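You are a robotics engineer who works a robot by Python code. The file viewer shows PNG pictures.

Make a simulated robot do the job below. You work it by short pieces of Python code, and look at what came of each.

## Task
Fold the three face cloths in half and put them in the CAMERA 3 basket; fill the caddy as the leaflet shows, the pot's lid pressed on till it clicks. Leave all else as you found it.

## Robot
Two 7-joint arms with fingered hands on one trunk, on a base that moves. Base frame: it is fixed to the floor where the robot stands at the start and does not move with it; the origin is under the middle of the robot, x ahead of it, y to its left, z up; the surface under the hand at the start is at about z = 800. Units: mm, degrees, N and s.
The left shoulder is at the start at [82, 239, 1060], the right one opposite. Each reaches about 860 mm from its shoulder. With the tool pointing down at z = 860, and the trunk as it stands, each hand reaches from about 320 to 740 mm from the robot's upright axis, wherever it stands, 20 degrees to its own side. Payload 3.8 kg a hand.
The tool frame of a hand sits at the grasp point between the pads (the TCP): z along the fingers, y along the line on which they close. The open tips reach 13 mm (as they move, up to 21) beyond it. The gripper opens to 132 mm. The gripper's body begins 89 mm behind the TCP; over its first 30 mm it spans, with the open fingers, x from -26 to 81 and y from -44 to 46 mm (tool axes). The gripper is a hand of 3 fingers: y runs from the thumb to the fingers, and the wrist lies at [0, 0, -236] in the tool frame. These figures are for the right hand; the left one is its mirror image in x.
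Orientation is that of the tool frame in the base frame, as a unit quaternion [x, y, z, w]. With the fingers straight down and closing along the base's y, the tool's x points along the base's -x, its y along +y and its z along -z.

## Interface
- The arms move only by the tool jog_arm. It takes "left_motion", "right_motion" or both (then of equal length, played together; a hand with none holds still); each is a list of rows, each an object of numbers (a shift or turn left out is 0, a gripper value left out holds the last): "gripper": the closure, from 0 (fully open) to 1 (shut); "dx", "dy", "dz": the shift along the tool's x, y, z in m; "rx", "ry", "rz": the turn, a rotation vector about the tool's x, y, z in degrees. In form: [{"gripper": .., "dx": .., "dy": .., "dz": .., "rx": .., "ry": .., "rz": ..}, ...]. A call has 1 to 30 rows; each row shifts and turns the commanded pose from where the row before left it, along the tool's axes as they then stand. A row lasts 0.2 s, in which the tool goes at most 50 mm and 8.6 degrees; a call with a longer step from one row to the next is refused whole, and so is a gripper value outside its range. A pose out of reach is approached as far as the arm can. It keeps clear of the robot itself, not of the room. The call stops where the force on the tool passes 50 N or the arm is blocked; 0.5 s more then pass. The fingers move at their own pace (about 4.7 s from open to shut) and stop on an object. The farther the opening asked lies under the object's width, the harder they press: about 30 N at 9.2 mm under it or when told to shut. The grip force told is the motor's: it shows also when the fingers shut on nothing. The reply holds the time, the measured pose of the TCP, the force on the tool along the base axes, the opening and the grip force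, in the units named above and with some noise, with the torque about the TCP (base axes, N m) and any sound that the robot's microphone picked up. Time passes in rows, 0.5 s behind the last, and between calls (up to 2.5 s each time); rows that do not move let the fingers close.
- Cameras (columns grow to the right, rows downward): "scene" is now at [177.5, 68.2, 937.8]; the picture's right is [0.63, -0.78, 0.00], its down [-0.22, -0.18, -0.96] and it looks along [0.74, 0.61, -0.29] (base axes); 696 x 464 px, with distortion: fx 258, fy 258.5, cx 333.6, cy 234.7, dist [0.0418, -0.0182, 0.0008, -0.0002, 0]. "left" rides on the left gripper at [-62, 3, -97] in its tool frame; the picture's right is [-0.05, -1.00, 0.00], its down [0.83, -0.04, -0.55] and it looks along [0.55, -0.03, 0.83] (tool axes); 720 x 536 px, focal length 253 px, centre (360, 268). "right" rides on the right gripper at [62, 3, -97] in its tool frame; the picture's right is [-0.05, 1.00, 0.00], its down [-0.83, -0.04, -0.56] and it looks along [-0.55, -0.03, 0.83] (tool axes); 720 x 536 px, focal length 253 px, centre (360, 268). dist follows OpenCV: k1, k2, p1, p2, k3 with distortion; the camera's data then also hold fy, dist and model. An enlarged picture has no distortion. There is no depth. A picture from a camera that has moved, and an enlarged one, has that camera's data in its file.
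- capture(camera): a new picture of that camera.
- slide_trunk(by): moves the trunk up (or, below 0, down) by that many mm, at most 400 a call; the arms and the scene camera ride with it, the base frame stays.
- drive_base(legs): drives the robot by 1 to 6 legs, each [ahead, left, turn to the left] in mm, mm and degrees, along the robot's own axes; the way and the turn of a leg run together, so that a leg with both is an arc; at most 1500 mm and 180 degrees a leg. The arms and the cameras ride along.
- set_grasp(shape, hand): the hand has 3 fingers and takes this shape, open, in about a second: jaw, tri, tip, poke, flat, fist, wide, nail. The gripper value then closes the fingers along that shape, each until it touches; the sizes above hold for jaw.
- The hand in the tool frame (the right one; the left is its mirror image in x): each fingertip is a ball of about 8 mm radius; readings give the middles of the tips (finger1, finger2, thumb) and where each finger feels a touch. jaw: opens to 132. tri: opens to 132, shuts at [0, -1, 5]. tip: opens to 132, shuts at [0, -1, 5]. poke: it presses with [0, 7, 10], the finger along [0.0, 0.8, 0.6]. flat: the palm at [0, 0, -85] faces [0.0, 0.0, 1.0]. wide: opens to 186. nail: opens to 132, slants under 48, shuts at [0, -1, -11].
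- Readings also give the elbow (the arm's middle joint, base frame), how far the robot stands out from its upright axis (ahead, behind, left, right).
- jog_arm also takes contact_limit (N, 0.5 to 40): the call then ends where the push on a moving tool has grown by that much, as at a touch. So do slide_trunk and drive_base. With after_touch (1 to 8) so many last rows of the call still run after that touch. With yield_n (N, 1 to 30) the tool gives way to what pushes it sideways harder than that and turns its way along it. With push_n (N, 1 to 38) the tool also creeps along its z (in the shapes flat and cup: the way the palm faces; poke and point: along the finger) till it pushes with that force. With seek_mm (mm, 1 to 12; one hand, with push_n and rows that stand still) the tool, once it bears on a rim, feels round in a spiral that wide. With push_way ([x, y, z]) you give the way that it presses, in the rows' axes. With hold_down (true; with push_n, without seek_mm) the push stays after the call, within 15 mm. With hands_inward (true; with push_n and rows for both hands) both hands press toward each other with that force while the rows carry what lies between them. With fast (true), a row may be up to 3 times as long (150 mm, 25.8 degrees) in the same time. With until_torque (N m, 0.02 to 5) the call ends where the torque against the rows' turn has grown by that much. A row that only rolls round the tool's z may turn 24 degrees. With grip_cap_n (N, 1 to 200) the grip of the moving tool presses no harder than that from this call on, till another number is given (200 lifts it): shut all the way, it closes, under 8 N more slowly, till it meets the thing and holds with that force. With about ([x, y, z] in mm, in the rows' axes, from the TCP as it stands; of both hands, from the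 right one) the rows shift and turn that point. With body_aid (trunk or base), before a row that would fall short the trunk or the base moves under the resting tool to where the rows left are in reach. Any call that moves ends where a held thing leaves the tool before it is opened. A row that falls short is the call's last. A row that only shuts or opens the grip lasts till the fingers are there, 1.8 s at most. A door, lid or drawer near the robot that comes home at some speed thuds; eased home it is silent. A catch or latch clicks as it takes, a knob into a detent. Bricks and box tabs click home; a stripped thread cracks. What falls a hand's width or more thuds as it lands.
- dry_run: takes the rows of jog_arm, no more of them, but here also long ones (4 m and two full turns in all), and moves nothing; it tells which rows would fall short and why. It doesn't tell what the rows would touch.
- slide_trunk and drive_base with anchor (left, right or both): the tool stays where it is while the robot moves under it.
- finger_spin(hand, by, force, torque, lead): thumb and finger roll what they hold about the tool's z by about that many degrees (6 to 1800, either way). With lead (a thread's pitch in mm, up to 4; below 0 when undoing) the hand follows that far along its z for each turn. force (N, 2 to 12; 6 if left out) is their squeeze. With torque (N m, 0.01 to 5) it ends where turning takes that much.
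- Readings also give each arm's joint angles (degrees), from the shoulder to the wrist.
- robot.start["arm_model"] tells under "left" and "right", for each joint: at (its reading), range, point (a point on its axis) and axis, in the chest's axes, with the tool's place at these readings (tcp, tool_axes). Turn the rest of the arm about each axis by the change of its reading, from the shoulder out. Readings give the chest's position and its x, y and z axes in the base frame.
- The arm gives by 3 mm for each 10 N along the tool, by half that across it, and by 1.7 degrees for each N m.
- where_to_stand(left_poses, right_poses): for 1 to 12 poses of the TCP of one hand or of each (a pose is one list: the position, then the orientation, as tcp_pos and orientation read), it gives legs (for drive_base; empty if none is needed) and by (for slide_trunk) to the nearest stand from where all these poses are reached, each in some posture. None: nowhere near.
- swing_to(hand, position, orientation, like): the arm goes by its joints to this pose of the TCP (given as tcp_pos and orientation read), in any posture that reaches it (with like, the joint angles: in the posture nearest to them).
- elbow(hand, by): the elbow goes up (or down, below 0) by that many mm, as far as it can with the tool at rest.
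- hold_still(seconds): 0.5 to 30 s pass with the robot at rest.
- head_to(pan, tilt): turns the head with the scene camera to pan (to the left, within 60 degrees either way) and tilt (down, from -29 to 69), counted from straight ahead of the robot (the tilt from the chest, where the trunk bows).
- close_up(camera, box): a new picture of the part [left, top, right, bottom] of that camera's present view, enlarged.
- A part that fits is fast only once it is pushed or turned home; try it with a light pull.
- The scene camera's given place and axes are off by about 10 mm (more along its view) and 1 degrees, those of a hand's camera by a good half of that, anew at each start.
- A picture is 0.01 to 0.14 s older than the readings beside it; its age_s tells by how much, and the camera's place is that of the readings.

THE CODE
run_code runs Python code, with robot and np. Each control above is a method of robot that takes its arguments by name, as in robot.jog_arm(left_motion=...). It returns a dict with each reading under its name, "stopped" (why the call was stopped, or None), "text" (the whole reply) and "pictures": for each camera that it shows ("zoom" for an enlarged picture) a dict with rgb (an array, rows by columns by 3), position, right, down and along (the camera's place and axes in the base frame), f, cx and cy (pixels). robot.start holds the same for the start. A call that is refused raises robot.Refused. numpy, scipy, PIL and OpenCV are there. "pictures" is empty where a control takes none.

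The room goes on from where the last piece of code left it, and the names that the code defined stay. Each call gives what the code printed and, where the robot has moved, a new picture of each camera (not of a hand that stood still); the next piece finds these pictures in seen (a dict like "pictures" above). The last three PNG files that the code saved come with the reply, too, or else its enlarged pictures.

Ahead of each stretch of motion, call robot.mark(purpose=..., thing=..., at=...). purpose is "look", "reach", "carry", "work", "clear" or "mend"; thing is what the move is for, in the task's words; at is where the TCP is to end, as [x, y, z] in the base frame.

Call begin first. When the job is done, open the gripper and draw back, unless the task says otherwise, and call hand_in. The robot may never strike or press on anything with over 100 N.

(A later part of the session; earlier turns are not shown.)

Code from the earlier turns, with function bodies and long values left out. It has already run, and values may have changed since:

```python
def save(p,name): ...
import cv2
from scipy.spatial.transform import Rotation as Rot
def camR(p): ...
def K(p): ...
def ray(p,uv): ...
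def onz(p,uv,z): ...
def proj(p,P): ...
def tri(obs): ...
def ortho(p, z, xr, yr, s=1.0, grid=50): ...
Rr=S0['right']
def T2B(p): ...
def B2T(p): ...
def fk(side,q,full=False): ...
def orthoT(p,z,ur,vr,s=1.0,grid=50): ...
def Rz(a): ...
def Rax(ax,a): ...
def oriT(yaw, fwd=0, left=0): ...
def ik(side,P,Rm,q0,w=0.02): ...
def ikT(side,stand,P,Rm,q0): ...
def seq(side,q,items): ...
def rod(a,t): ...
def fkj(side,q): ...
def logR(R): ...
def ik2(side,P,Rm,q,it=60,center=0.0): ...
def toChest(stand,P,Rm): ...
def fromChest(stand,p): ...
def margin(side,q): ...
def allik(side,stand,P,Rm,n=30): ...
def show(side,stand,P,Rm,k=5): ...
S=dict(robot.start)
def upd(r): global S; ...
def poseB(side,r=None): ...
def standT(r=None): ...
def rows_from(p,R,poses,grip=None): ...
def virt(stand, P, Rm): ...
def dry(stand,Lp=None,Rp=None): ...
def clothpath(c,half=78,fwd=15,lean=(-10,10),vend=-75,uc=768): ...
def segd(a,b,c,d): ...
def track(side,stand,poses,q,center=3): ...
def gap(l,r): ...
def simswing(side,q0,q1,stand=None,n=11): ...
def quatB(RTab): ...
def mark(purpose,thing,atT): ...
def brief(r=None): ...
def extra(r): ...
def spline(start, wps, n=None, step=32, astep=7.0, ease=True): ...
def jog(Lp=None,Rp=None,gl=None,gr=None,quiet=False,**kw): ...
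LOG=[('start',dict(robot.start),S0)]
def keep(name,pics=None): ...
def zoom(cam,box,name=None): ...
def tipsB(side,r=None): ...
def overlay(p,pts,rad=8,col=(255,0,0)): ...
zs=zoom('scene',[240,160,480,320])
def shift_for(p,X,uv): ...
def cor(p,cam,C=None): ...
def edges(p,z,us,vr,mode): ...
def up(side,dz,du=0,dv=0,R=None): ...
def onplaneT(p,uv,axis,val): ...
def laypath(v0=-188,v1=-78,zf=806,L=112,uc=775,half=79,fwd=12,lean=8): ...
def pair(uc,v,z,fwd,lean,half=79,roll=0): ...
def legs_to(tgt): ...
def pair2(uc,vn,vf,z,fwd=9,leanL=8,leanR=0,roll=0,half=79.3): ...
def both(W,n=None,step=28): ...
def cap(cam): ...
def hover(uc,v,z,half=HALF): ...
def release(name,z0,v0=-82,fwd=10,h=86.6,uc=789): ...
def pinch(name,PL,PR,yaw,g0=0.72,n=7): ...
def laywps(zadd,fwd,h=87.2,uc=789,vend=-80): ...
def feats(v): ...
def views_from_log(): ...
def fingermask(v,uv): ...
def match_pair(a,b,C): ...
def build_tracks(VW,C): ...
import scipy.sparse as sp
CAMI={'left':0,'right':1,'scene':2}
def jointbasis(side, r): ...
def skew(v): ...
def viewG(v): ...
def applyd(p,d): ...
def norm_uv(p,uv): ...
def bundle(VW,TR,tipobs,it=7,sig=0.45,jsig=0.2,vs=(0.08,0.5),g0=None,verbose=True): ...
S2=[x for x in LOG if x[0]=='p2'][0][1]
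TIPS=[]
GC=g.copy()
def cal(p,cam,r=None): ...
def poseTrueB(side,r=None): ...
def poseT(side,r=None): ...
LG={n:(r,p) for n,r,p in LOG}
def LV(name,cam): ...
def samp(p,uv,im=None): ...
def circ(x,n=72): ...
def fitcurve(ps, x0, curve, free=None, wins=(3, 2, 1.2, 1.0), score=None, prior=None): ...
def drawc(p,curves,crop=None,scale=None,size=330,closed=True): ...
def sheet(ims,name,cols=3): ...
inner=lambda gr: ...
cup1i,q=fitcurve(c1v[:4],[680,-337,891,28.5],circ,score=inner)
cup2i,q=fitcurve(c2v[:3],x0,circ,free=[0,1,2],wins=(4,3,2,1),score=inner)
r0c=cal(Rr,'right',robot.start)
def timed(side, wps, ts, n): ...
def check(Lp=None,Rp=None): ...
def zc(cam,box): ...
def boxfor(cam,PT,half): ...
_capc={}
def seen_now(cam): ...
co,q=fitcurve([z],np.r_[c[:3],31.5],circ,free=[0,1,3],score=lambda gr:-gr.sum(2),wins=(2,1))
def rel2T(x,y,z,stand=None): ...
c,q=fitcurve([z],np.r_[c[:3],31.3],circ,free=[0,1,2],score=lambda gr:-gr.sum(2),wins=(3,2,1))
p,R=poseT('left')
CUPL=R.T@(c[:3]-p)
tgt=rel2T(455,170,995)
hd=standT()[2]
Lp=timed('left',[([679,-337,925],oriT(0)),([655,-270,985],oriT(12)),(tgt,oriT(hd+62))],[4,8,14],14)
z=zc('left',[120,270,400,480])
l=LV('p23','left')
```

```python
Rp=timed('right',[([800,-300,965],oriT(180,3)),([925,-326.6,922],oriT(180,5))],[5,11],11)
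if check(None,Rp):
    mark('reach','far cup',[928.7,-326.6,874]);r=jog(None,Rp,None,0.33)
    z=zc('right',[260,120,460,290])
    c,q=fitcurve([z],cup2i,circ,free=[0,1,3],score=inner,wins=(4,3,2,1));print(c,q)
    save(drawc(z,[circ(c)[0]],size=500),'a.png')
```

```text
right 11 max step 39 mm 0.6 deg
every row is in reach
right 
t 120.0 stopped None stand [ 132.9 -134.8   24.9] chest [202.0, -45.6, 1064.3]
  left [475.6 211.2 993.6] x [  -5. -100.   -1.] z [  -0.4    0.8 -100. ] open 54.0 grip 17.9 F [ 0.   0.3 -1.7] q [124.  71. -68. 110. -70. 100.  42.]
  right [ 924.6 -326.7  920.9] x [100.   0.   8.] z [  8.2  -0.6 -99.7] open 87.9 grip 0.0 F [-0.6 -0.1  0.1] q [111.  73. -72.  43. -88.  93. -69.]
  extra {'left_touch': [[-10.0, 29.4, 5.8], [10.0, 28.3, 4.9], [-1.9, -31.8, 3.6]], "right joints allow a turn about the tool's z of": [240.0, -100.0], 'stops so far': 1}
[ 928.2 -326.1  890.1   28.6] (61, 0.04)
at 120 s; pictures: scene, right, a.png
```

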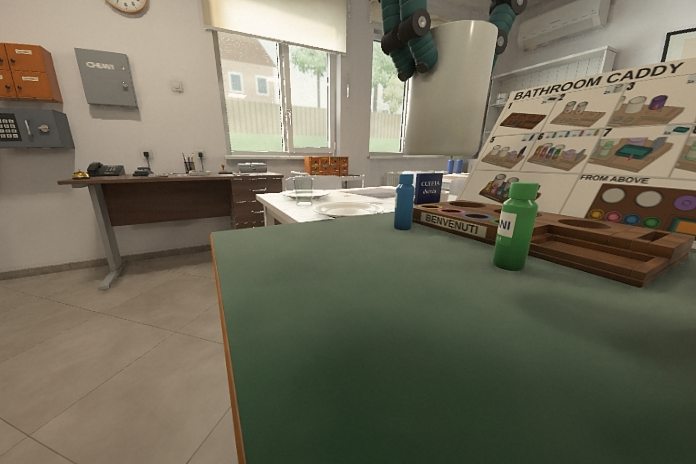

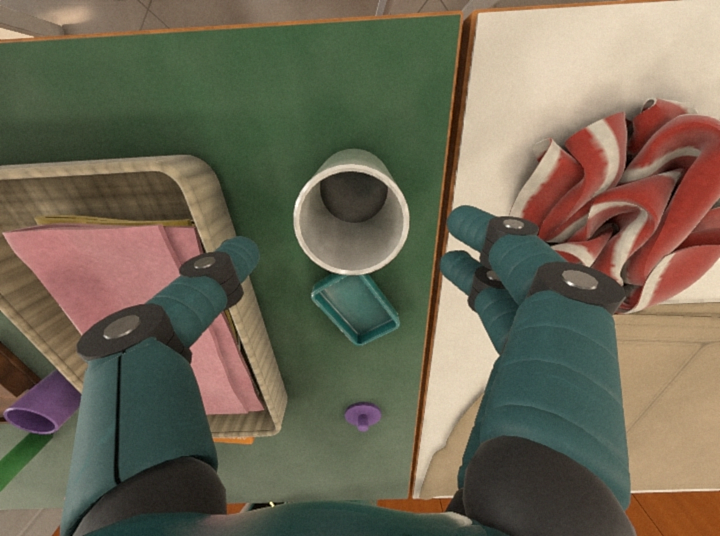

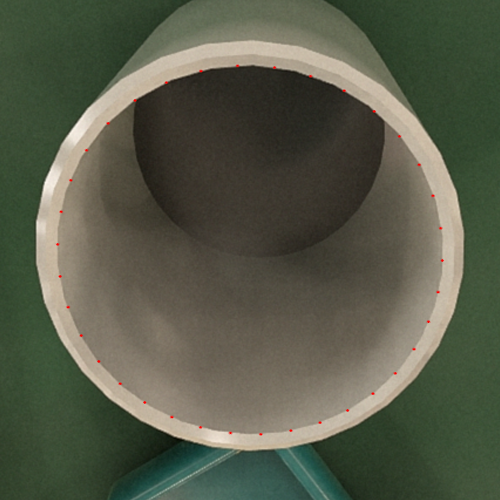

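```python
P24=keep('p24',{'right':seen['right']})
c,q=fitcurve([z],[929,-326.1,891.5,28.2],circ,free=[0,1,2],score=inner,wins=(2,1));print(c,q)
tgt=[c[0],c[1],875]
Rp=timed('right',[(tgt,oriT(180,0.5))],[4],4)
if check(None,Rp):
    r=jog(None,Rp,None,0.40)
    r=upd(robot.jog_arm(right_motion=[{'gripper':1.0}],grip_cap_n=18));brief();extra(r);print(r['right_fingertips'])
    z=zc('right',[250,130,470,345])
    c,q=fitcurve([z],np.r_[c[:3],31.3],circ,free=[0,1,2],score=lambda gr:-gr.sum(2),wins=(3,2,1));print(c,q)
    p,R=poseT('right');CUPR=R.T@(c[:3]-p);print('rim centre in tool',CUPR);RCUP=R.copy()
```

```text
[ 928.8 -326.2  891.9   28.2] (62, 0.04)
right 4 max step 14 mm 1.0 deg
every row is in reach
right 
t 121.2 stopped None stand [ 133.  -134.8   24.9] chest [201.9, -45.6, 1064.3]
  left [475.6 211.2 993.7] x [  -5. -100.   -1.] z [  -0.4    0.8 -100. ] open 54.0 grip 17.5 F [-0.1  0.4 -1.6] q [124.  71. -68. 110. -70. 100.  42.]
  right [ 927.8 -325.8  875.6] x [100.   0.   1.] z [   1.5    0.4 -100. ] open 78.6 grip 0.0 F [-0.6 -0.1 -0.1] q [108.  66. -72.  32. -87.  92. -75.]
  extra {'left_touch': [[-10.3, 29.3, 5.9], [10.5, 27.9, 4.8], [-0.6, -31.7, 3.7]], "right joints allow a turn about the tool's z of": [240.0, -90.0], 'stops so far': 1}
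t 122.8 stopped None stand [ 132.9 -134.8   24.9] chest [202.0, -45.6, 1064.3]
  left [475.6 211.2 993.6] x [  -5. -100.   -1.] z [  -0.4    0.8 -100. ] open 54.0 grip 18.4 F [-0.2  0.3 -1.6] q [124.  71. -68. 110. -70. 100.  42.]
  right [ 928.  -326.   875.2] x [100.   0.   1.] z [   1.5    0.4 -100. ] open 54.3 grip 18.0 F [-0.6 -0.2  0. ] q [108.  66. -72.  32. -87.  92. -75.]
  extra {'left_mean force': [-0.18, 0.28, -1.66], 'left_touch': [[-10.3, 28.8, 5.3], [9.5, 28.1, 4.3], [-1.5, -31.5, 3.7]], 'right_mean force': [-0.36, -0.44, 0.05], 'right_touch': [[8.6, 30.9, 5.1], [-8.9, 31.5, 5.1], [0.1, -30.4, 5.5]], "right joints allow a turn about the tool's z of": [240.0, -90.0], 'stops so far': 1}
[[12.4, 36.2, 5.2], [-11.7, 35.0, 4.8], [0.0, -35.8, 4.0]]
[ 928.6 -326.2  891.5   31.3] (68, 0.07)
rim centre in tool [  0.8   0.1 -16.4]
at 123 s; pictures: scene, right, 163_zoom.png
```

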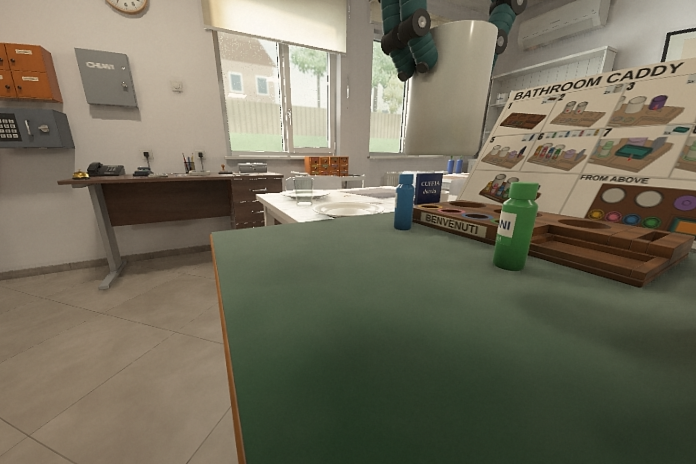

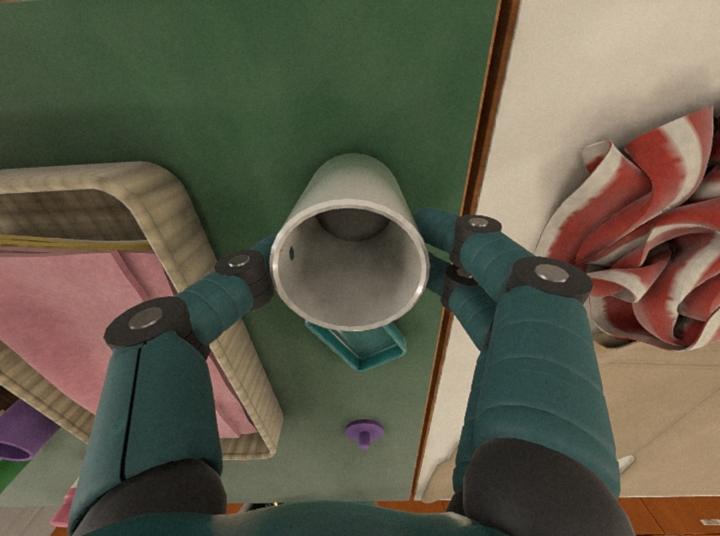

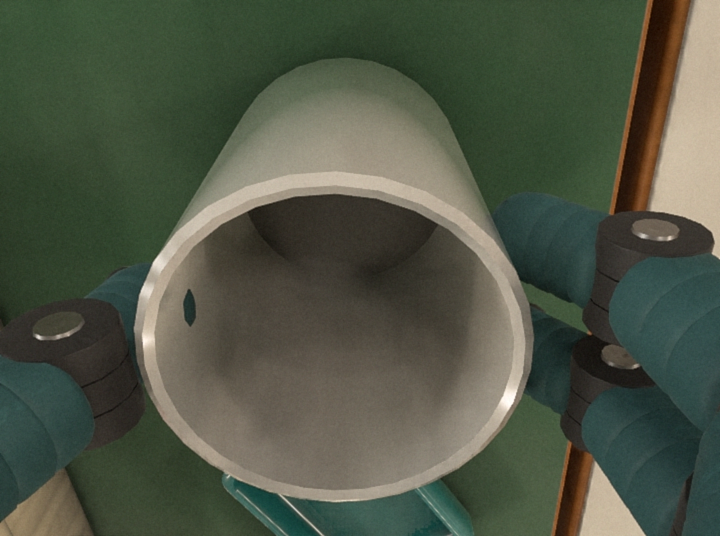

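```python
def legs_to(tgt):
    c=standT();dth=tgt[2]-c[2];a=np.radians(dth/2);k=1 if abs(a)<1e-6 else a/np.sin(a)
    d=Rz(-c[2]-dth/2)@np.array([tgt[0]-c[0],tgt[1]-c[1],0])*k;return [[round(float(d[0]),1),round(float(d[1]),1),round(float(dth),1)]]
hd=standT()[2];tgt=rel2T(480,-110,990)
Rp=timed('right',[([920,-322,905],oriT(180,1)),([850,-270,960],oriT(185,1)),(tgt,oriT(180+hd-2))],[3,7,17],17)
if check(None,Rp):
    mark('carry','far cup',tgt);r=jog(None,Rp)
    if not r['stopped']:
        P25=keep('p25',{'right':cap('right')})
        A_=(114,250,6);mark('carry','cups',rel2T(480,-110,990,A_));print(legs_to(A_))
        r=upd(robot.drive_base(legs=legs_to(A_)));brief();extra(r)
        mark('look','caddy',poseT('right')[0]);r=upd(robot.head_to(pan=-4,tilt=17));print(r['head pan, tilt'])
```

```text
right 17 max step 41 mm 1.8 deg
every row is in reach
right 
t 126.7 stopped None stand [ 132.9 -134.8   24.9] chest [201.7, -45.9, 1065.6]
  left [475.7 211.4 993.3] x [  -5. -100.   -1.] z [  -0.4    0.8 -100. ] open 54.0 grip 17.8 F [-0.3  0.1 -1.8] q [124.  71. -68. 110. -70. 100.  42.]
  right [616.  -32.2 992.4] x [92. 39. -0.] z [  -0.3    0.1 -100. ] open 54.3 grip 18.3 F [-0.3 -0.1 -1.5] q [124.  60. -66. 102. -73. 102. -16.]
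  extra {'left_touch': [[-9.5, 28.6, 4.8], [10.6, 29.0, 5.6], [-0.9, -32.1, 4.4]], 'right_touch': [[9.4, 30.9, 5.4], [-9.6, 30.1, 5.4], [0.0, -29.9, 3.7]], "right joints allow a turn about the tool's z of": [190.0, -160.0], 'stops so far': 1}
[[84.7, 377.6, -18.9]]
t 134.5 stopped stopped in leg 1: the robot was blocked (the scanner: something stands in the base's way); the commanded pose is now the measured one stand [105.1 236.    7.8] chest [53.3, 276.2, 1065.7]
  left [539.1 457.9 993.6] x [-35. -93.  -1.] z [  -0.2    0.9 -100. ] open 54.0 grip 17.6 F [-0.3  0.3 -1.8] q [124.  71. -68. 110. -70. 100.  42.]
  right [599.5 183.5 992.5] x [100.   9.  -0.] z [  -0.1    0.3 -100. ] open 54.3 grip 17.8 F [-0.5 -0.2 -1.5] q [124.  60. -66. 102. -73. 102. -16.]
  extra {'left_touch': [[-9.5, 29.9, 5.3], [10.3, 28.0, 4.6], [-1.1, -31.6, 3.8]], 'right_touch': [[9.0, 31.1, 4.1], [-8.9, 29.8, 4.9], [0.3, -29.9, 4.2]], 'stops so far': 2, 'stopped in leg 1': "the robot was blocked (the scanner: something stands in the base's way); the commanded pose is now the measured one"}
[-4.0, 16.9]
at 136 s; pictures: scene, right, left
```

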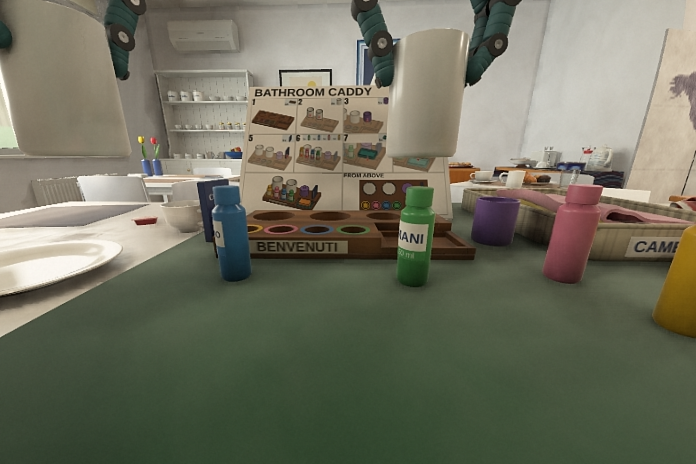

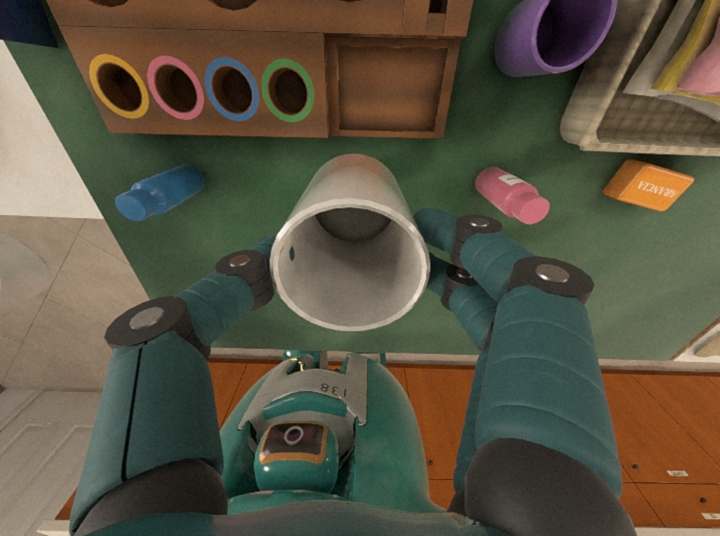

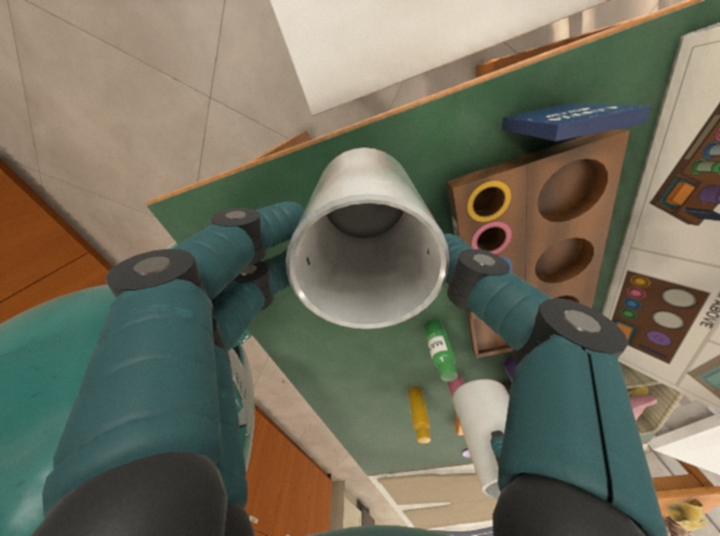

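```python
P26=keep('p26',{c_:cap(c_) for c_ in ('left','right','scene')})
zr26=zc('right',[60,0,340,208]);zr26b=zc('right',[290,0,510,164]);zl26=zc('left',[430,80,690,310]);zs26=zc('scene',[230,170,490,290])
l23=LV('p23','left');r19=LV('p19','right')
ringv=[zr26,zl26,l23,r19,r0c]
def colscore(gr): return np.linalg.norm(gr,axis=2)
RING={}
for nm,v0 in (('yellow',385),('pink',339),('blue',292),('green',246)):
    x0=[656+(385-v0)*0.025,v0,828,22.3]
    vs={'yellow':[zr26,zl26],'pink':[zr26,zl26,r0c],'blue':[zr26,l23,r0c],'green':[zr26,l23,r19]}[nm]
    x,q=fitcurve(vs,x0,circ,free=[0,1,2,3],wins=(3,2,1.2));xi,qi=fitcurve(vs,np.r_[x[:3],16.3],circ,free=[0,1,3],wins=(2,1.2));RING[nm]=x;print(nm,x,q,xi,qi)
HL,q=fitcurve([zl26,r0c],[736,369,828,33],circ,free=[0,1,3],score=inner,wins=(4,2,1.2));print('left hole',HL,q)
HM,q=fitcurve([zl26,l23,r0c],[739,280,828,33],circ,free=[0,1,2,3],score=inner,wins=(4,2,1.2));print('mid hole',HM,q)
HP,q=fitcurve([l23,r19],[744,196,828,27],circ,free=[0,1,2,3],score=inner,wins=(4,2,1.2));print('pot hole',HP,q)
al=[circ(x)[0] for x in list(RING.values())+[HL,HM,HP]]
def drawfull(p,curves):
    im=p['rgb'].copy()
    for c in curves:
        for w in proj(p,T2B(c))[::2]-.5:
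            if np.abs(w).max()<3000: cv2.circle(im,(int(round(w[0]*16)),int(round(w[1]*16))),12,(255,255,255),-1,cv2.LINE_AA,4)
    return im
save(drawfull(zl26,al),'a.png');save(drawfull(zr26,al),'b.png');save(drawfull(zs26,al),'c.png')
```

```text
yellow [655.7 385.3 830.5  22. ] (91, 0.09) [655.8 385.6 830.5  16.9] (88, 0.23)
pink [657.  339.1 829.   22.1] (134, 0.15) [657.  339.5 829.   16.8] (123, 0.36)
blue [658.3 291.8 829.   22.1] (166, 0.24) [658.4 292.2 829.   16.7] (151, 0.48)
green [659.7 244.4 829.5  22. ] (146, 0.1) [659.8 244.3 829.5  16.1] (138, 0.3)
left hole [738.7 371.3 828.   32.5] (55, 0.41)
mid hole [742.7 282.  827.1  32.7] (112, 0.48)
pot hole [743.7 196.4 827.8  27.1] (85, 0.35)
at 136 s; pictures: a.png, b.png, c.png
```

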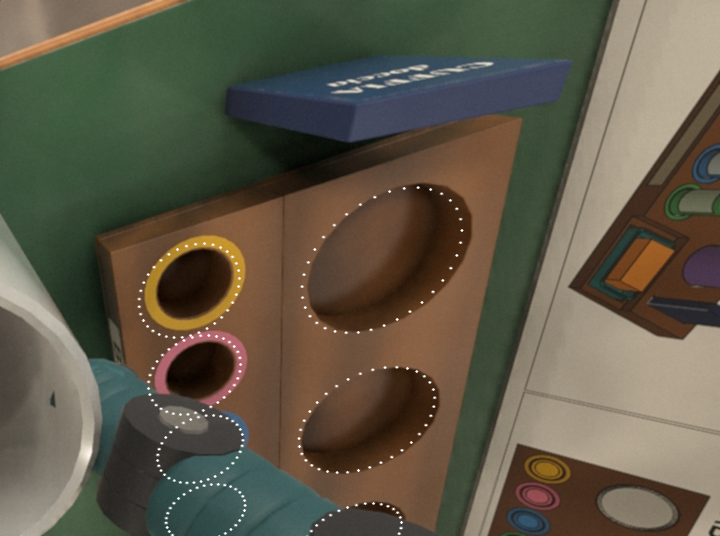

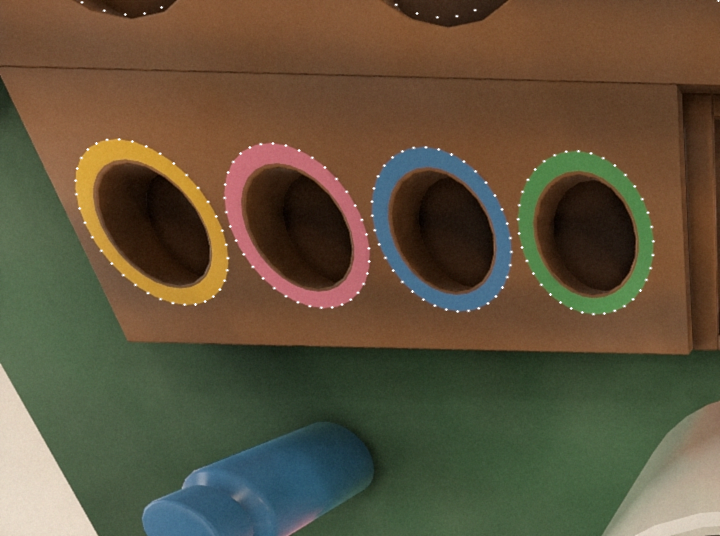

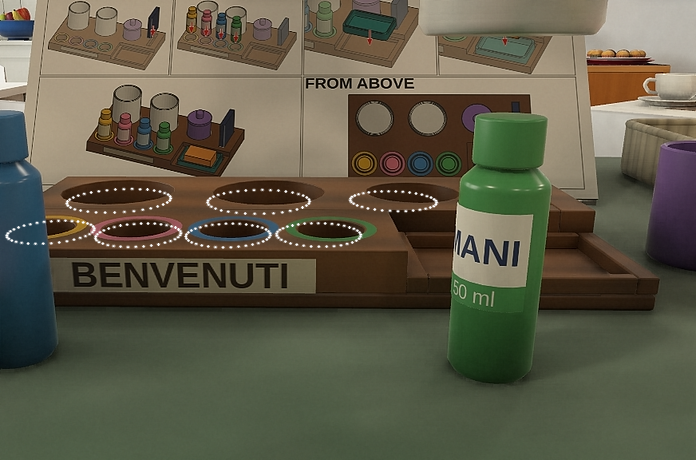

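```python
def arc(a0,a1,n=50):
    def f(x):
        t=np.radians(np.linspace(a0,a1,n));d=np.c_[np.cos(t),np.sin(t),0*t];return np.array([x[0],x[1],x[2]])+x[3]*d,d
    return f
outer=lambda gr:-gr.sum(2)
def heldfit(side,z,rim_t,H,r,st=None,low=3,verbose=True,rb=None,span=55,score=outer):
    # rim and bottom centres of a held upright cylinder; returns table-frame points
    p,R=poseT(side,st);c0=p+R@rim_t
    c,q=fitcurve([z],np.r_[c0,r],circ,free=[0,1,2],score=score,wins=(3,2,1))
    d=B2T(z['position'])-c[:3];a=np.degrees(np.arctan2(d[1],d[0]))
    b,qb=fitcurve([z],np.r_[c[0],c[1],c[2]-H+low,rb or r],arc(a-span,a+span),free=[0,1],score=score,wins=(4,2,1.2))
    if verbose: print(side,'rim',c[:3],q,'tool',R.T@(c[:3]-p),'bottom',b[:3],qb,'tool',R.T@(b[:3]-p))
    return c,b,a
Sg=[x for x in LOG if x[0]=='p24'][0][1]
zgr=z
zR=zc('right',[250,130,470,345]);zL=zc('left',[260,130,480,345])
cR,bR,a=heldfit('right',zR,CUPR,91.5,31.3);cL,bL,a2=heldfit('left',zL,CUPL,91.5,31.3)
bg,q=fitcurve([zgr],[928.6,-326.2,803,31.3],arc(-55,55),free=[0,1],score=outer,wins=(4,2,1.2));print('at grasp bottom',bg,q,RCUP.T@(bg[:3]-np.array([928.,-326.,875.2])))
sheet([drawc(zR,[circ(cR)[0],arc(a-55,a+55)(bR)[0]],size=450),drawc(zL,[circ(cL)[0],arc(a2-55,a2+55)(bL)[0]],size=450)],'a.png',2)
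tgt=[740.5,281,922]
Rp=timed('right',[([665,228,985],oriT(186,0.5)),([725,270,952],oriT(186,0.5)),(tgt,oriT(186,0.5))],[3,7,10],10)
if check(None,Rp):
    mark('carry','far cup',[741,281,883]);r=jog(None,Rp)
```

```text
right rim [ 600.8  183.3 1009.5] (68, 0.11) tool [  1.3   0.2 -17. ] bottom [599.  183.7 921. ] (50, 0.07) tool [-0.3 -0.1 71.5]
left rim [ 541.9  460.1 1009.9] (56, 0.09) tool [ -3.2  -1.8 -16.3] bottom [542.  460.9 921.4] (50, 0.1) tool [-3.2 -2.  72.2]
at grasp bottom [ 928.9 -325.6  803.    31.3] (50, 0.09) [-0.1 -0.1 72.2]
right 10 max step 30 mm 0.3 deg
every row is in reach
right 
t 138.3 stopped None stand [105.1 236.    7.8] chest [53.4, 276.3, 1065.7]
  left [539.1 457.9 993.6] x [-35. -93.  -1.] z [  -0.2    0.9 -100. ] open 54.0 grip 17.9 F [-0.2  0.2 -1.6] q [124.  71. -68. 110. -70. 100.  42.]
  right [740.1 280.3 922.1] x [99. 10.  1.] z [   0.7   -0.3 -100. ] open 54.3 grip 17.4 F [-0.8 -0.1 -1.3] q [123.  31. -73.  52. -86.  97. -41.]
  extra {'left_touch': [[-9.9, 28.8, 4.8], [9.6, 27.8, 4.8], [-1.0, -32.3, 4.4]], 'right_touch': [[9.0, 31.4, 4.7], [-8.8, 29.7, 4.2], [-0.3, -30.1, 4.6]], "right joints allow a turn about the tool's z of": [210.0, -130.0], 'stops so far': 2}
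at 138 s; pictures: scene, right, a.png
```

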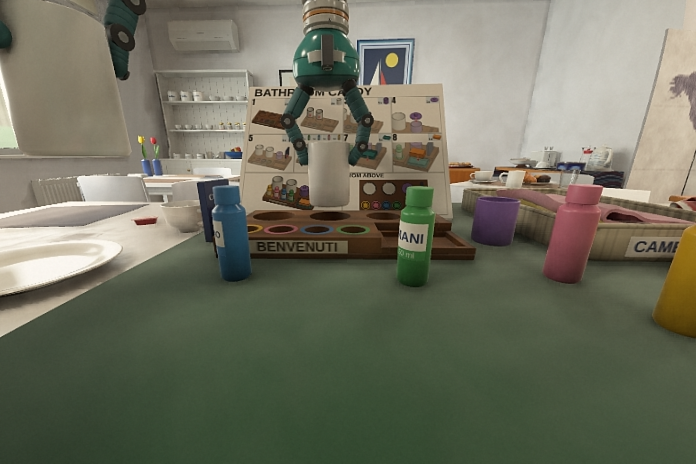

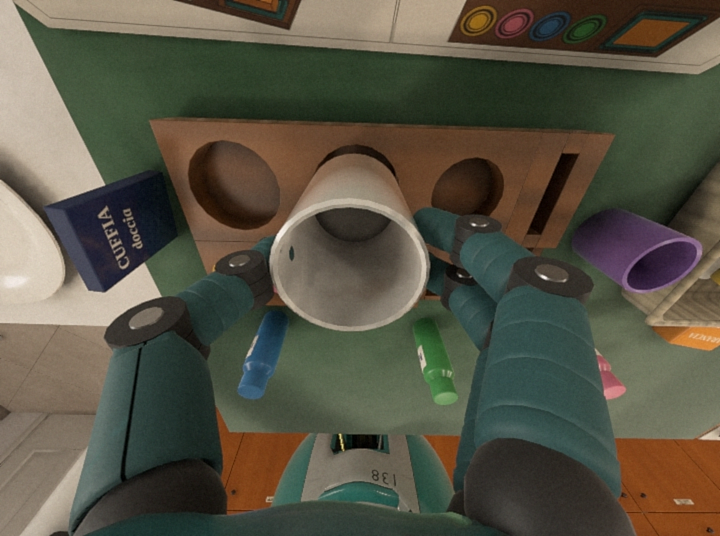

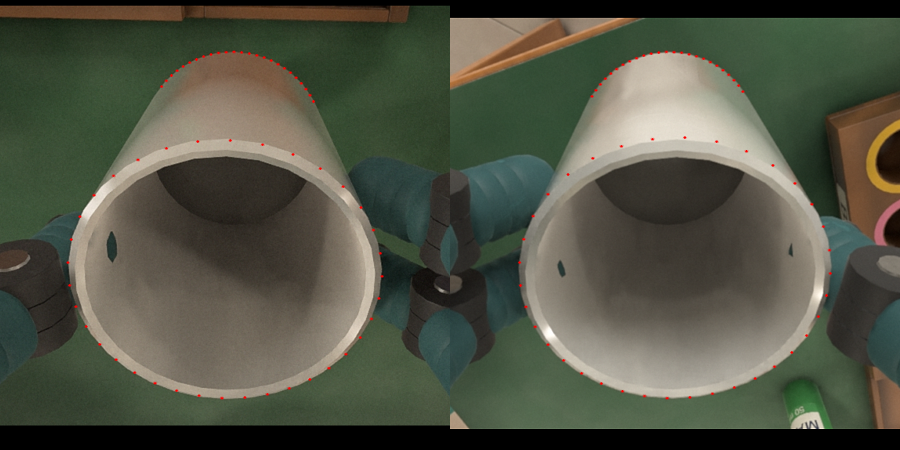

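```python
P27=keep('p27',{c_:cap(c_) for c_ in ('left','right','scene')})
for n,r_,pics in LOG[-12:]:
    for cam in ('left','right'):
        if cam in pics:
            P_,R_=poseB(cam,r_);print(n,cam,R_.T@(np.array(pics[cam]['position'])-P_),(R_.T@np.array(pics[cam]['along'])*57.3).round(2),(R_.T@np.array(pics[cam]['right'])*57.3).round(2),end=' | ')
    print()
zR=zc('right',[250,125,470,340]);cR,bR,a=heldfit('right',zR,CUPR,91.5,31.3)
zw=zc('right',[140,90,630,300])
H1,q=fitcurve([zw],[738.7,371.3,828.5,33],circ,free=[0,1,3],score=inner,wins=(4,2,1.2));print('left hole',H1,q)
H2,q=fitcurve([zR],[741,281,828.5,H1[3]],arc(a-62,a+62),free=[0,1],score=inner,wins=(4,2,1.2));print('mid',H2,q)
H3,q=fitcurve([zw],[743.7,196.4,828.5,27],arc(-130,130),free=[0,1,3],score=inner,wins=(4,2,1.2));print('pot',H3,q)
save(drawfull(zR,[arc(a-62,a+62)(H2)[0],arc(a-55,a+55)(bR)[0]]),'a.png');save(drawfull(zw,[circ(H1)[0],circ(H3)[0]]),'b.png')
zoom('scene',[280,170,380,240],'c.png')
```

```text
p16 left [-62.2   5.8 -97.7] [31.7 -1.6 47.7] [ -2.9 -57.2   0.1] | p16 right [ 62.7   2.8 -97.7] [-31.8  -1.8  47.7] [-3.  57.2  0.1] | 
p17 left [-62.1   6.8 -97.6] [31.7 -1.6 47.7] [ -2.9 -57.2  -0. ] | p17 right [ 62.9   2.1 -97.5] [-31.8  -1.6  47.7] [-3.  57.2  0. ] | 
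p18 left [-62.9   5.5 -97.4] [31.8 -1.7 47.7] [ -3.  -57.2  -0. ] | p18 right [ 63.1   2.9 -97.6] [-31.8  -1.6  47.7] [-3.  57.2  0. ] | 
p19 left [-62.3   6.  -97.9] [31.7 -1.6 47.7] [ -2.9 -57.2   0. ] | p19 right [ 62.5   2.8 -97.4] [-31.7  -1.7  47.7] [-3.  57.2  0.1] | 
p20 left [-62.4   6.  -97.5] [31.8 -1.7 47.7] [ -3.  -57.2   0. ] | p20 right [ 62.7   2.6 -97.4] [-31.7  -1.7  47.7] [-3.  57.2 -0. ] | 
p21 left [-62.3   6.2 -97.6] [31.7 -1.6 47.7] [ -3.  -57.2   0.1] | p21 right [ 61.9   2.7 -97.6] [-31.7  -1.7  47.7] [-3.  57.2  0. ] | 
p22 left [-63.9   5.4 -97.4] [31.7 -1.6 47.7] [ -2.9 -57.2  -0. ] | 
p23 left [-65.    3.7 -97.6] [31.8 -1.6 47.7] [ -2.9 -57.2   0. ] | p23 right [ 62.9   2.7 -97.5] [-31.8  -1.7  47.6] [-2.9 57.2  0.1] | 
p24 right [ 62.7   2.9 -97.5] [-31.7  -1.7  47.7] [-3.  57.2  0.1] | 
p25 right [ 63.    2.9 -97.8] [-31.7  -1.7  47.7] [-3.  57.2  0. ] | 
p26 left [-64.8   4.5 -97.6] [31.8 -1.7 47.7] [ -3.  -57.2  -0. ] | p26 right [ 62.9   2.9 -97.6] [-31.8  -1.7  47.6] [-3.  57.2  0.1] | 
p27 left [-64.8   4.4 -97.6] [31.8 -1.7 47.7] [ -3.  -57.2  -0. ] | p27 right [ 62.7   2.4 -97.5] [-31.7  -1.6  47.7] [-3.  57.2 -0.1] | 
right rim [741.  280.5 938.7] (69, 0.04) tool [  1.1  -0.1 -16.6] bottom [740.1 280.3 850.2] (50, 0.1) tool [-0.5 -0.3 71.9]
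left hole [737.9 370.2 828.5  33.3] (72, 0.11)
mid [740.3 279.5 828.5  33.3] (49, 0.15)
pot [743.1 194.3 828.5  27. ] (46, 0.11)
at 138 s; pictures: a.png, b.png, c.png
```

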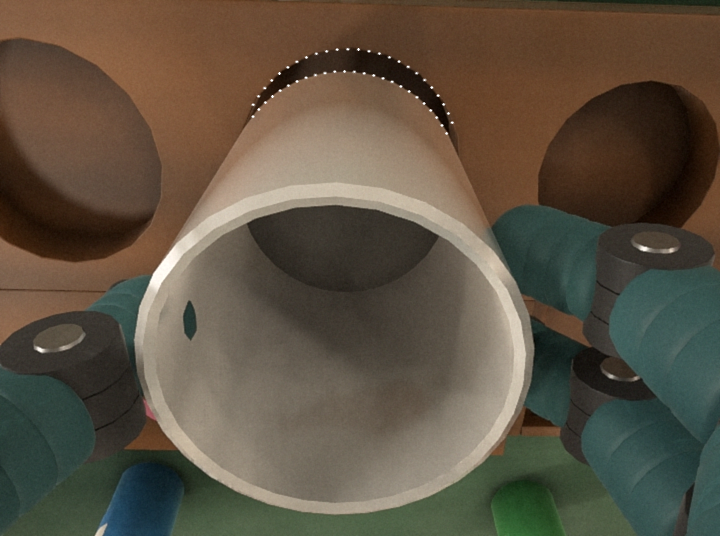

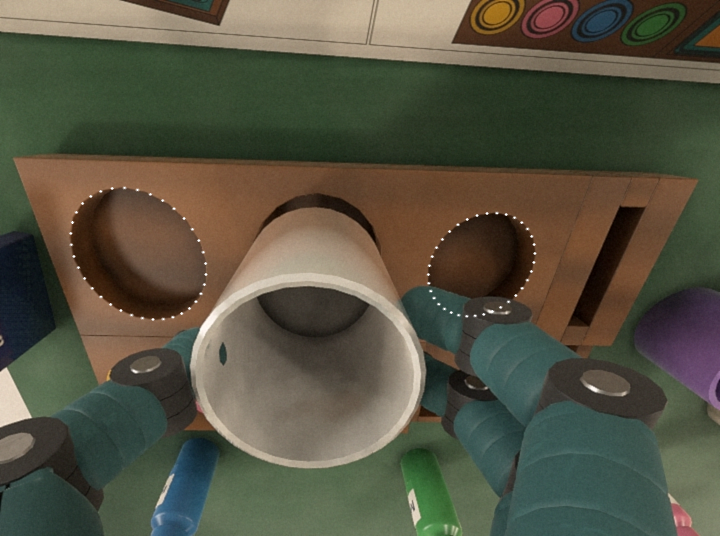

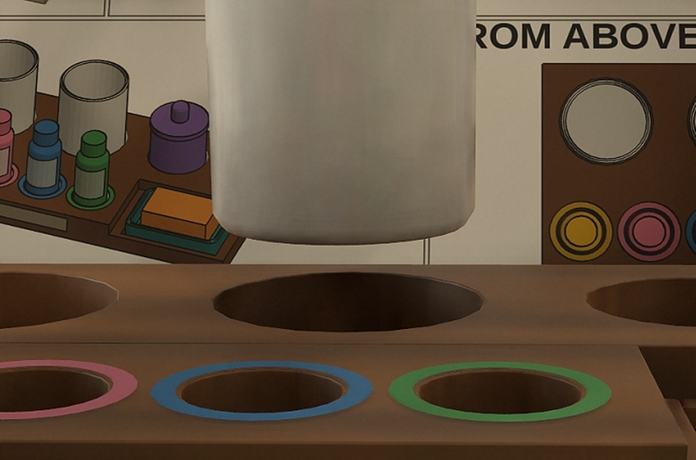

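```python
def lower(side,dxy,dz,n,limit=4,first=0.3):
    p,R=poseT(side);ps=[(p+np.array([dxy[0]*min(1,(i+1)/(n*first)),dxy[1]*min(1,(i+1)/(n*first)),-dz*(i+1)/n]),R) for i in range(n)]
    return jog(ps if side=='left' else None,ps if side=='right' else None,contact_limit=limit)
r=lower('right',(0.2,-0.8),46,10)
print('cup bottom z',poseT('right')[0][2]-75)
```

```text
t 140.9 stopped stopped in row 10 (right hand): the force on the tool changed by as much as was asked; the commanded pose now lies on the row's line, as far along as the tool got stand [105.1 236.    7.8] chest [53.2, 276.1, 1065.6]
  left [538.9 457.9 993.6] x [-35. -93.  -1.] z [  -0.2    0.9 -100. ] open 54.0 grip 17.7 F [-0.2  0.2 -1.6] q [124.  71. -68. 110. -70. 100.  42.]
  right [740.6 280.1 883.3] x [99. 11.  1.] z [   0.9   -0.3 -100. ] open 54.3 grip 18.1 F [-0.6  0.  -0.7] q [120.  32. -74.  54. -87.  93. -40.]
  extra {'left_touch': [[-10.2, 28.8, 5.6], [9.9, 28.5, 5.8], [-0.8, -31.5, 4.4]], 'right_touch': [[9.4, 30.6, 4.6], [-8.6, 31.0, 5.2], [0.0, -30.3, 3.7]], "right joints allow a turn about the tool's z of": [210.0, -130.0], 'stops so far': 2, 'stopped in row 10 (right hand)': "the force on the tool changed by as much as was asked; the commanded pose now lies on the row's line, as far along as the tool got"}
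cup bottom z 808.293652874521
at 141 s; pictures: scene, right
```

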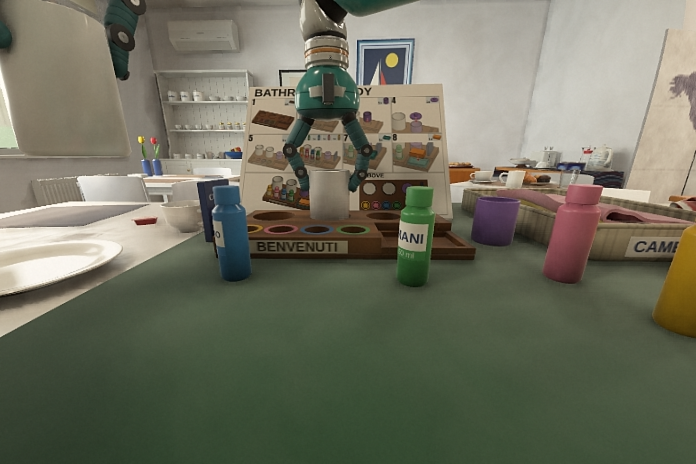

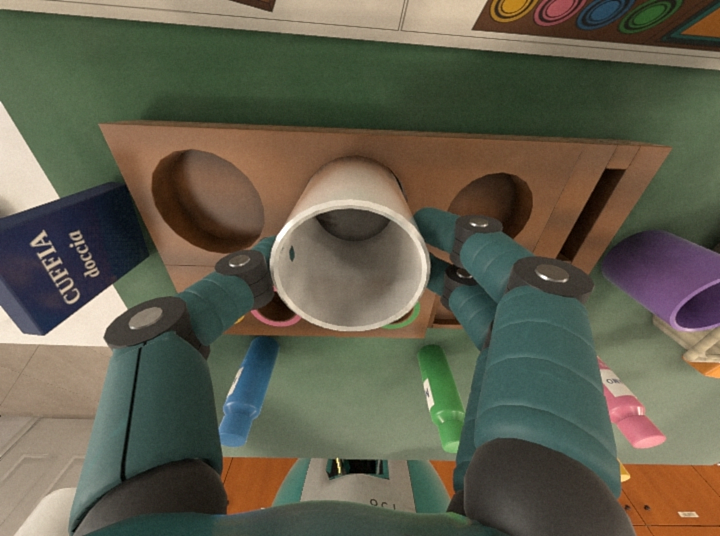

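```python
P28=keep('p28',{'right':seen['right']})
for cam in ('left','right'):
    A_m=[];b_m=[]
    for n,r_,pics in LOG:
        if cam in pics:
            P_,R_=poseB(cam,r_);A_m.append(np.c_[R_,np.eye(3)]);b_m.append(np.array(pics[cam]['position'])-P_)
    A_m=np.vstack(A_m);b_m=np.concatenate(b_m);s=np.linalg.lstsq(np.vstack([A_m,np.c_[np.zeros((3,3)),np.eye(3)*0.05]]),np.r_[b_m,0,0,0],rcond=None)[0];print(cam,s.round(2),np.std(A_m@s-b_m))
    if cam=='left': sL=s
    else: sR=s
```

```text
left [-62.4   3.4 -97.3  -1.    2.4   0.2] 0.2833377865671616
right [ 62.2   3.4 -97.7   0.2   0.9  -0.1] 0.22129528257357148
at 141 s; pictures: none, as the robot has not moved
```

```python
CB={'left':sL[3:].copy(),'right':sR[3:].copy(),'scene':np.zeros(3)}
def rigid(p,cam):
    if p.get('rigid'): return p
    q=dict(p);q['position']=np.array(p['position'])-CB[cam];q['rigid']=True;return q
NG=38
def viewG(v):
    R=camR(v['p']).T;o=np.array(v['p']['position']);G=np.zeros((6,NG));c=CAMI[v['cam']]*6
    G[:3,c:c+3]=R*np.pi/180;G[3:,c+3:c+6]=R
    if v['cam']!='scene':
        ax,pt=jointbasis(v['cam'],v['r']);k=18+7*CAMI[v['cam']]
        for i in range(7): G[:3,k+i]=ax[i]*np.pi/180;G[3:,k+i]=np.cross(ax[i],o-pt[i])*np.pi/180
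        k=32+3*CAMI[v['cam']];G[3:,k:k+3]=np.eye(3)
    return G
def bundle(VW,TR,tipobs,it=7,sig=0.35,jsig=0.15,vs=(0.06,0.5),verbose=True):
    nv=len(VW);Gs=[viewG(v) for v in VW];g=np.zeros(NG);dv=np.zeros((nv,6));X=np.array([t[0] for t in TR],float)
    oi=np.array([(k,a) for k,t in enumerate(TR) for a,uv in t[1]]);on=np.array([norm_uv(VW[a]['p'],uv)[0] for t in TR for a,uv in t[1]])
    ow=np.array([(t[2] if len(t)>2 else 1) for t in TR for a,uv in t[1]])
    prior=np.r_[[.4]*3,[3.5]*3,[.4]*3,[3.5]*3,[.7]*3,[7]*3,[jsig]*14,[2]*6]
    vp=np.tile(np.r_[[np.radians(vs[0])]*3,[vs[1]]*3],nv);N=NG+6*nv
    for k in range(it):
        ps=[applyd(v['p'],G@g+d) for v,G,d in zip(VW,Gs,dv)]
        Rs=np.array([camR(p) for p in ps]);Os=np.array([p['position'] for p in ps])
        R=Rs[oi[:,1]];w=X[oi[:,0]]-Os[oi[:,1]];c=np.einsum('nij,nj->ni',R,w);e=(on-c[:,:2]/c[:,2:])*255/sig*ow[:,None]
        Dp=np.zeros((len(c),2,3));Dp[:,0,0]=Dp[:,1,1]=1/c[:,2];Dp[:,:,2]=-c[:,:2]/c[:,2:]**2;Dp*=255/sig*ow[:,None,None]
        JX=Dp@R;W=np.zeros((len(c),3,3));W[:,0,1]=-w[:,2];W[:,0,2]=w[:,1];W[:,1,0]=w[:,2];W[:,1,2]=-w[:,0];W[:,2,0]=-w[:,1];W[:,2,1]=w[:,0]
        JV=np.concatenate([JX@W,-JX],axis=2);en=np.linalg.norm(e,axis=1);sc=[16,10,5,3,2,2,2,2,2,2][min(k,9)];wt=1/np.sqrt(1+(en/sc)**2)
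        JG=JV@np.array(Gs)[oi[:,1]];n=len(c);rr_=np.arange(2*n).reshape(n,2,1)
        def blk(J,cols): return (J*wt[:,None,None]).ravel(),np.broadcast_to(rr_,J.shape).ravel(),np.broadcast_to(cols[:,None,:],J.shape).ravel()
        bs=[blk(JG,np.tile(np.arange(NG),(n,1))),blk(JV,NG+6*oi[:,1:2]+np.arange(6)),blk(JX,N+3*oi[:,0:1]+np.arange(3))]
        A=sp.csr_matrix((np.concatenate([b[0] for b in bs]),(np.concatenate([b[1] for b in bs]),np.concatenate([b[2] for b in bs]))),shape=(2*n,N+3*len(X)))
        H=(A.T@A).tocsr();b=A.T@(e*wt[:,None]).ravel()
        Hc=H[:N,:N].toarray();pr=np.r_[prior,vp];Hc+=np.diag(1/pr**2);bc=b[:N]-np.r_[g,dv.ravel()]/pr**2
        tipres=[]
        for (v,own,P,uv,sg) in tipobs:
            G=viewG(v);Gp=np.zeros((3,NG));ax,pt=jointbasis(own,v['r']);kk=18+7*CAMI[own]
            for i in range(7): Gp[:,kk+i]=np.cross(ax[i],P-pt[i])*np.pi/180
            kk=32+3*CAMI[own];Gp[:,kk:kk+3]=np.eye(3)
            p=applyd(v['p'],G@g);R1=camR(p);w1=P+Gp@g-p['position'];c1=R1@w1
            e1=(norm_uv(p,uv)[0]-c1[:2]/c1[2])*c1[2]/sg;D=np.array([[1,0,-c1[0]/c1[2]],[0,1,-c1[1]/c1[2]]])/sg@R1
            Jg=np.c_[D@skew(w1),-D]@G+D@Gp;Hc[:NG,:NG]+=Jg.T@Jg;bc[:NG]+=Jg.T@e1;tipres.append(e1*sg)
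        Hx=np.zeros((len(X),3,3));JXw=JX*wt[:,None,None];np.add.at(Hx,oi[:,0],np.einsum('nki,nkj->nij',JXw,JXw));Hx+=np.eye(3)*1e-5
        Hi=sp.block_diag(list(np.linalg.inv(Hx)),format='csr');B=H[:N,N:]
        Sx=Hc-(B@Hi@B.T).toarray();dc=np.linalg.solve(Sx,bc-B@(Hi@b[N:]));dx=Hi@(b[N:]-B.T@dc)
        g+=dc[:NG];dv+=dc[NG:].reshape(nv,6);X+=dx.reshape(-1,3)
    sd=np.sqrt(np.diag(np.linalg.inv(Sx)))[:NG]
    if verbose:
        with np.printoptions(precision=2):
            print('median px',np.median(en/ow)*sig,'view rms deg',np.degrees(dv[:,:3]).std(),'mm',dv[:,3:].std())
            for c_ in CAMI: i=CAMI[c_]*6;print(c_,g[i:i+6],'sd',sd[i:i+6])
            print('jl',g[18:25],sd[18:25]);print('jr',g[25:32],sd[25:32]);print('off',g[32:],sd[32:]);print('tips',np.array(tipres).round(1).tolist())
    return g,dv,X,en*sig/ow,oi
VW=views_from_log()
C1={c_:(GC[CAMI[c_]*6:CAMI[c_]*6+3],GC[CAMI[c_]*6+3:CAMI[c_]*6+6]) for c_ in CAMI}
TR=build_tracks(VW,C1);print(len(VW),len(TR))
for v in VW: v['p']=rigid(v['p'],v['cam'])
TIPS=[(dict(v,p=rigid(v['p'],v['cam'])),o,P_,uv,sg) for v,o,P_,uv,sg in TIPS]
# scene camera's view of the four visible fingertips in p2
zs_=dict(cam='scene',r=S2,p=rigid(zs,'scene'));tl=tipsB('left',S2);tr_=tipsB('right',S2)
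print(proj(zs,np.r_[tl,tr_]))
TIPS2=TIPS+[(zs_,'right',tr_[2],(138,291),1.5),(zs_,'right',tr_[1],(497,366),1.5),(zs_,'left',tl[2],(505,159),1.5)]
g,dv,Xs,en,oi=bundle(VW,TR,TIPS2)
```

```text
61 670
[[324.5 158.1]
 [310.4 170. ]
 [498.9 173.7]
 [465.1 314.4]
 [453.9 360.2]
 [152.3 289.1]]
median px 0.16692188397204358 view rms deg 0.02819883413254874 mm 0.20785810032578173
left [-0.36  0.13 -0.1  -2.37  3.62  3.03] sd [0.08 0.11 0.14 0.52 0.55 0.9 ]
right [-0.6   0.19 -0.38  3.24  1.73  0.52] sd [0.09 0.1  0.14 0.59 0.57 1.02]
scene [ 0.02  0.44  0.31  2.52  3.46 30.42] sd [0.08 0.09 0.06 1.08 1.71 0.93]
jl [-0.02  0.01 -0.08  0.24 -0.04  0.18  0.04] [0.1  0.09 0.07 0.09 0.07 0.08 0.14]
jr [-0.23  0.12 -0.13 -0.01 -0.35  0.04 -0.04] [0.06 0.08 0.05 0.07 0.05 0.06 0.14]
off [ 0.88  0.87  0.69  1.89 -1.07  0.28] [1.34 1.26 1.54 1.27 1.21 1.53]
tips [[0.5, 0.8], [-0.0, -0.0], [-0.6, -0.8], [-0.4, 0.2], [0.6, 0.1], [0.1, -1.1], [1.0, 0.3], [-0.3, -1.3], [-0.3, -0.2]]
at 141 s; pictures: none, as the robot has not moved
```

```python
GC=g.copy()
def cal(p,cam,r=None):
    p=rigid(p,cam);return applyd(p,viewG(dict(cam=cam,r=r or S,p=p))@GC)
def poseTrueB(side,r=None):
    r=r or S;P,Rm=poseB(side,r);ax,pt=jointbasis(side,r);d=np.radians(GC[18+7*CAMI[side]:25+7*CAMI[side]]);k=32+3*CAMI[side]
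    return P+(np.cross(ax,P-pt)*d[:,None]).sum(0)+GC[k:k+3],Rot.from_rotvec((ax*d[:,None]).sum(0)).as_matrix()@Rm
print('table z check',poseT('left',LG['p3'][0])[0],poseT('right',LG['p3'][0])[0])
r0c=cal(Rr,'right',robot.start)
for nm,p in (('p26l',LV('p26','left')),('p27r',LV('p27','right')),('p28r',LV('p28','right')),('start r',r0c)):
    print(nm,fitcurve([p],[738.7,370.5,828.5,33.3],circ,free=[0,1],score=inner,wins=(4,2,1.2)))
print('z',fitcurve([LV('p26','left'),LV('p27','right'),LV('p28','right'),r0c,LV('p26','scene')],[738.7,370.5,828.5,33.3],circ,score=inner,wins=(3,2,1.2)))
zL=zc('left',[260,130,480,345]);cL,bL,a2=heldfit('left',zL,CUPL,91.5,31.3)
potv=[LV('p19','right'),LV('p14','right'),LV('p27','right'),LV('p18','left'),LV('p15','left')]
X,e=tri([(potv[0],(174,200)),(potv[2],(663,264)),(potv[3],(97,57))]);print(B2T(X),e)
pot,q=fitcurve(potv,np.r_[B2T(X),21.5],circ,score=lambda gr:gr[...,0]+gr[...,2],wins=(4,2,1.2));print('pot inner',pot,q)
poto,q=fitcurve(potv,np.r_[pot[:3],25],circ,score=lambda gr:-(gr[...,0]+gr[...,2]),free=[3],wins=(2,1.2));print('pot outer',poto,q)
sheet([drawc(p,[circ(pot)[0],circ(poto)[0]]) for p in potv],'a.png')
```

```text
table z check [502.6  36.9 816.5] [346.7  43.6 818.5]
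p26l (array([740.3, 367.6, 828.5,  33.3]), (59, 0.45))
p27r (array([738.9, 368.2, 828.5,  33.3]), (72, 0.17))
p28r (array([739. , 368.2, 828.5,  33.3]), (67, 0.17))
start r (array([743.4, 370.9, 828.5,  33.3]), (31, 0.38))
z (array([739.5, 367.6, 830. ,  32.9]), (258, 0.26))
left rim [ 541.   457.4 1010.3] (53, 0.09) tool [ -0.9  -0.6 -16.1] bottom [540.9 457.9 921.8] (50, 0.1) tool [-0.7 -0.6 72.4]
[709.1  43.5 860.6] [1.5, 0.4, 1.1]
pot inner [707.2  43.4 860.9  22.2] (340, 0.39)
pot outer [707.2  43.4 860.9  25.7] (293, 0.41)
at 141 s; pictures: a.png
```

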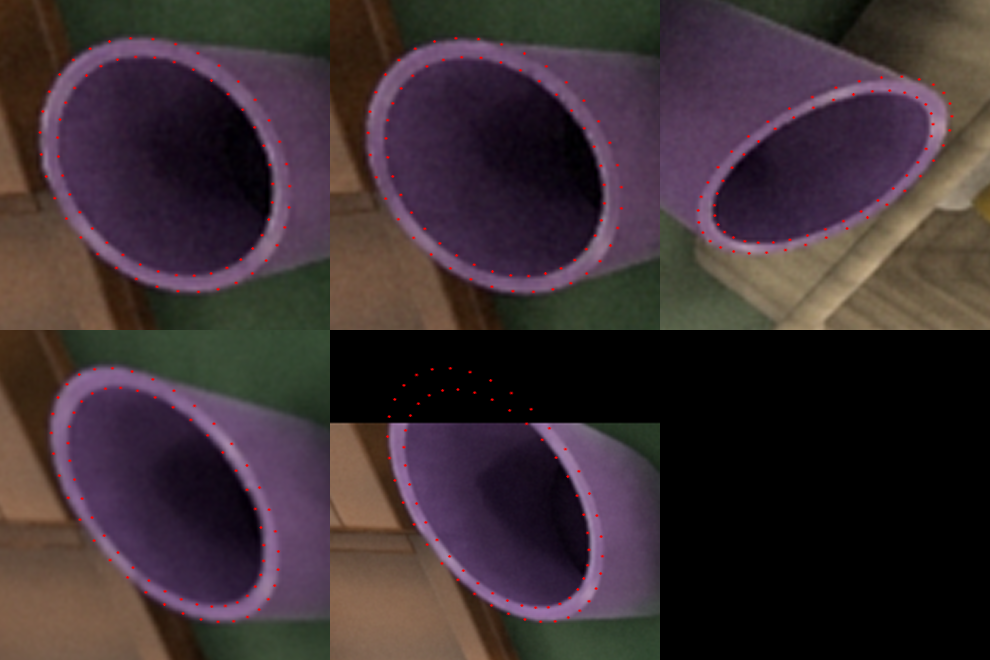

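```python
print('leaflet top-left',B2T(tri([(LV('p26','scene'),(248,86)),(LV('p16','scene'),(359,97))])[0]),B2T(tri([(LV('p26','scene'),(248,86)),(LV('p13','scene'),(193,101))])[0]))
print('leaflet foot',B2T(onz(LV('p27','right'),[(37,27),(700,73)],801)))
p,R=poseT('right')
Rp=timed('right',[(p+[0,0,0.01],R),(p+[0,0,4],R),(p+[-2,-5,48],R),([725,160,945],oriT(140)),([707,43.4,900],oriT(91))],[2,4,7,13,20],20)
pl,Rl=poseT('left')
Lp=timed('left',[(pl+[1,0,0],Rl),([660,410,985],oriT(80)),([730,373,948],oriT(88)),([739.3,367.8,922],oriT(90))],[6,13,17,20],20)
if check(Lp,Rp):
    mark('carry','near cup',[739.3,367.8,883]);r=jog(Lp,Rp,None,0.42)
```

```text
leaflet top-left [ 978.8  472.1 1074.7] [ 981.1  473.5 1070.4]
leaflet foot [[827.3 483.7 801. ]
 [828.   44.1 801. ]]
left 20 max step 26 mm 2.0 deg
right 20 max step 24 mm 7.7 deg
every row is in reach
left 
t 146.2 stopped None stand [105.1 236.    7.8] chest [53.0, 275.7, 1067.5]
  left [740.1 367.5 922.5] x [  -0. -100.    0.] z [   0.1   -0.1 -100. ] open 54.0 grip 17.5 F [-0.2  0.2 -1.6] q [123.  33. -76.  49. -84.  96.  36.]
  right [705.6  42.9 897.3] x [   2. -100.   -0.] z [  -0.2    0.2 -100. ] open 75.6 grip 0.0 F [-0.8 -0.   0.1] q [111.  72. -73.  89. -81.  92.  49.]
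  extra {'left_touch': [[-9.9, 28.6, 4.8], [10.2, 28.3, 4.8], [-1.3, -31.7, 3.9]], "left joints allow a turn about the tool's z of": [200.0, -130.0], "right joints allow a turn about the tool's z of": [120.0, -220.0], 'stops so far': 2}
at 146 s; pictures: scene, right, left
```

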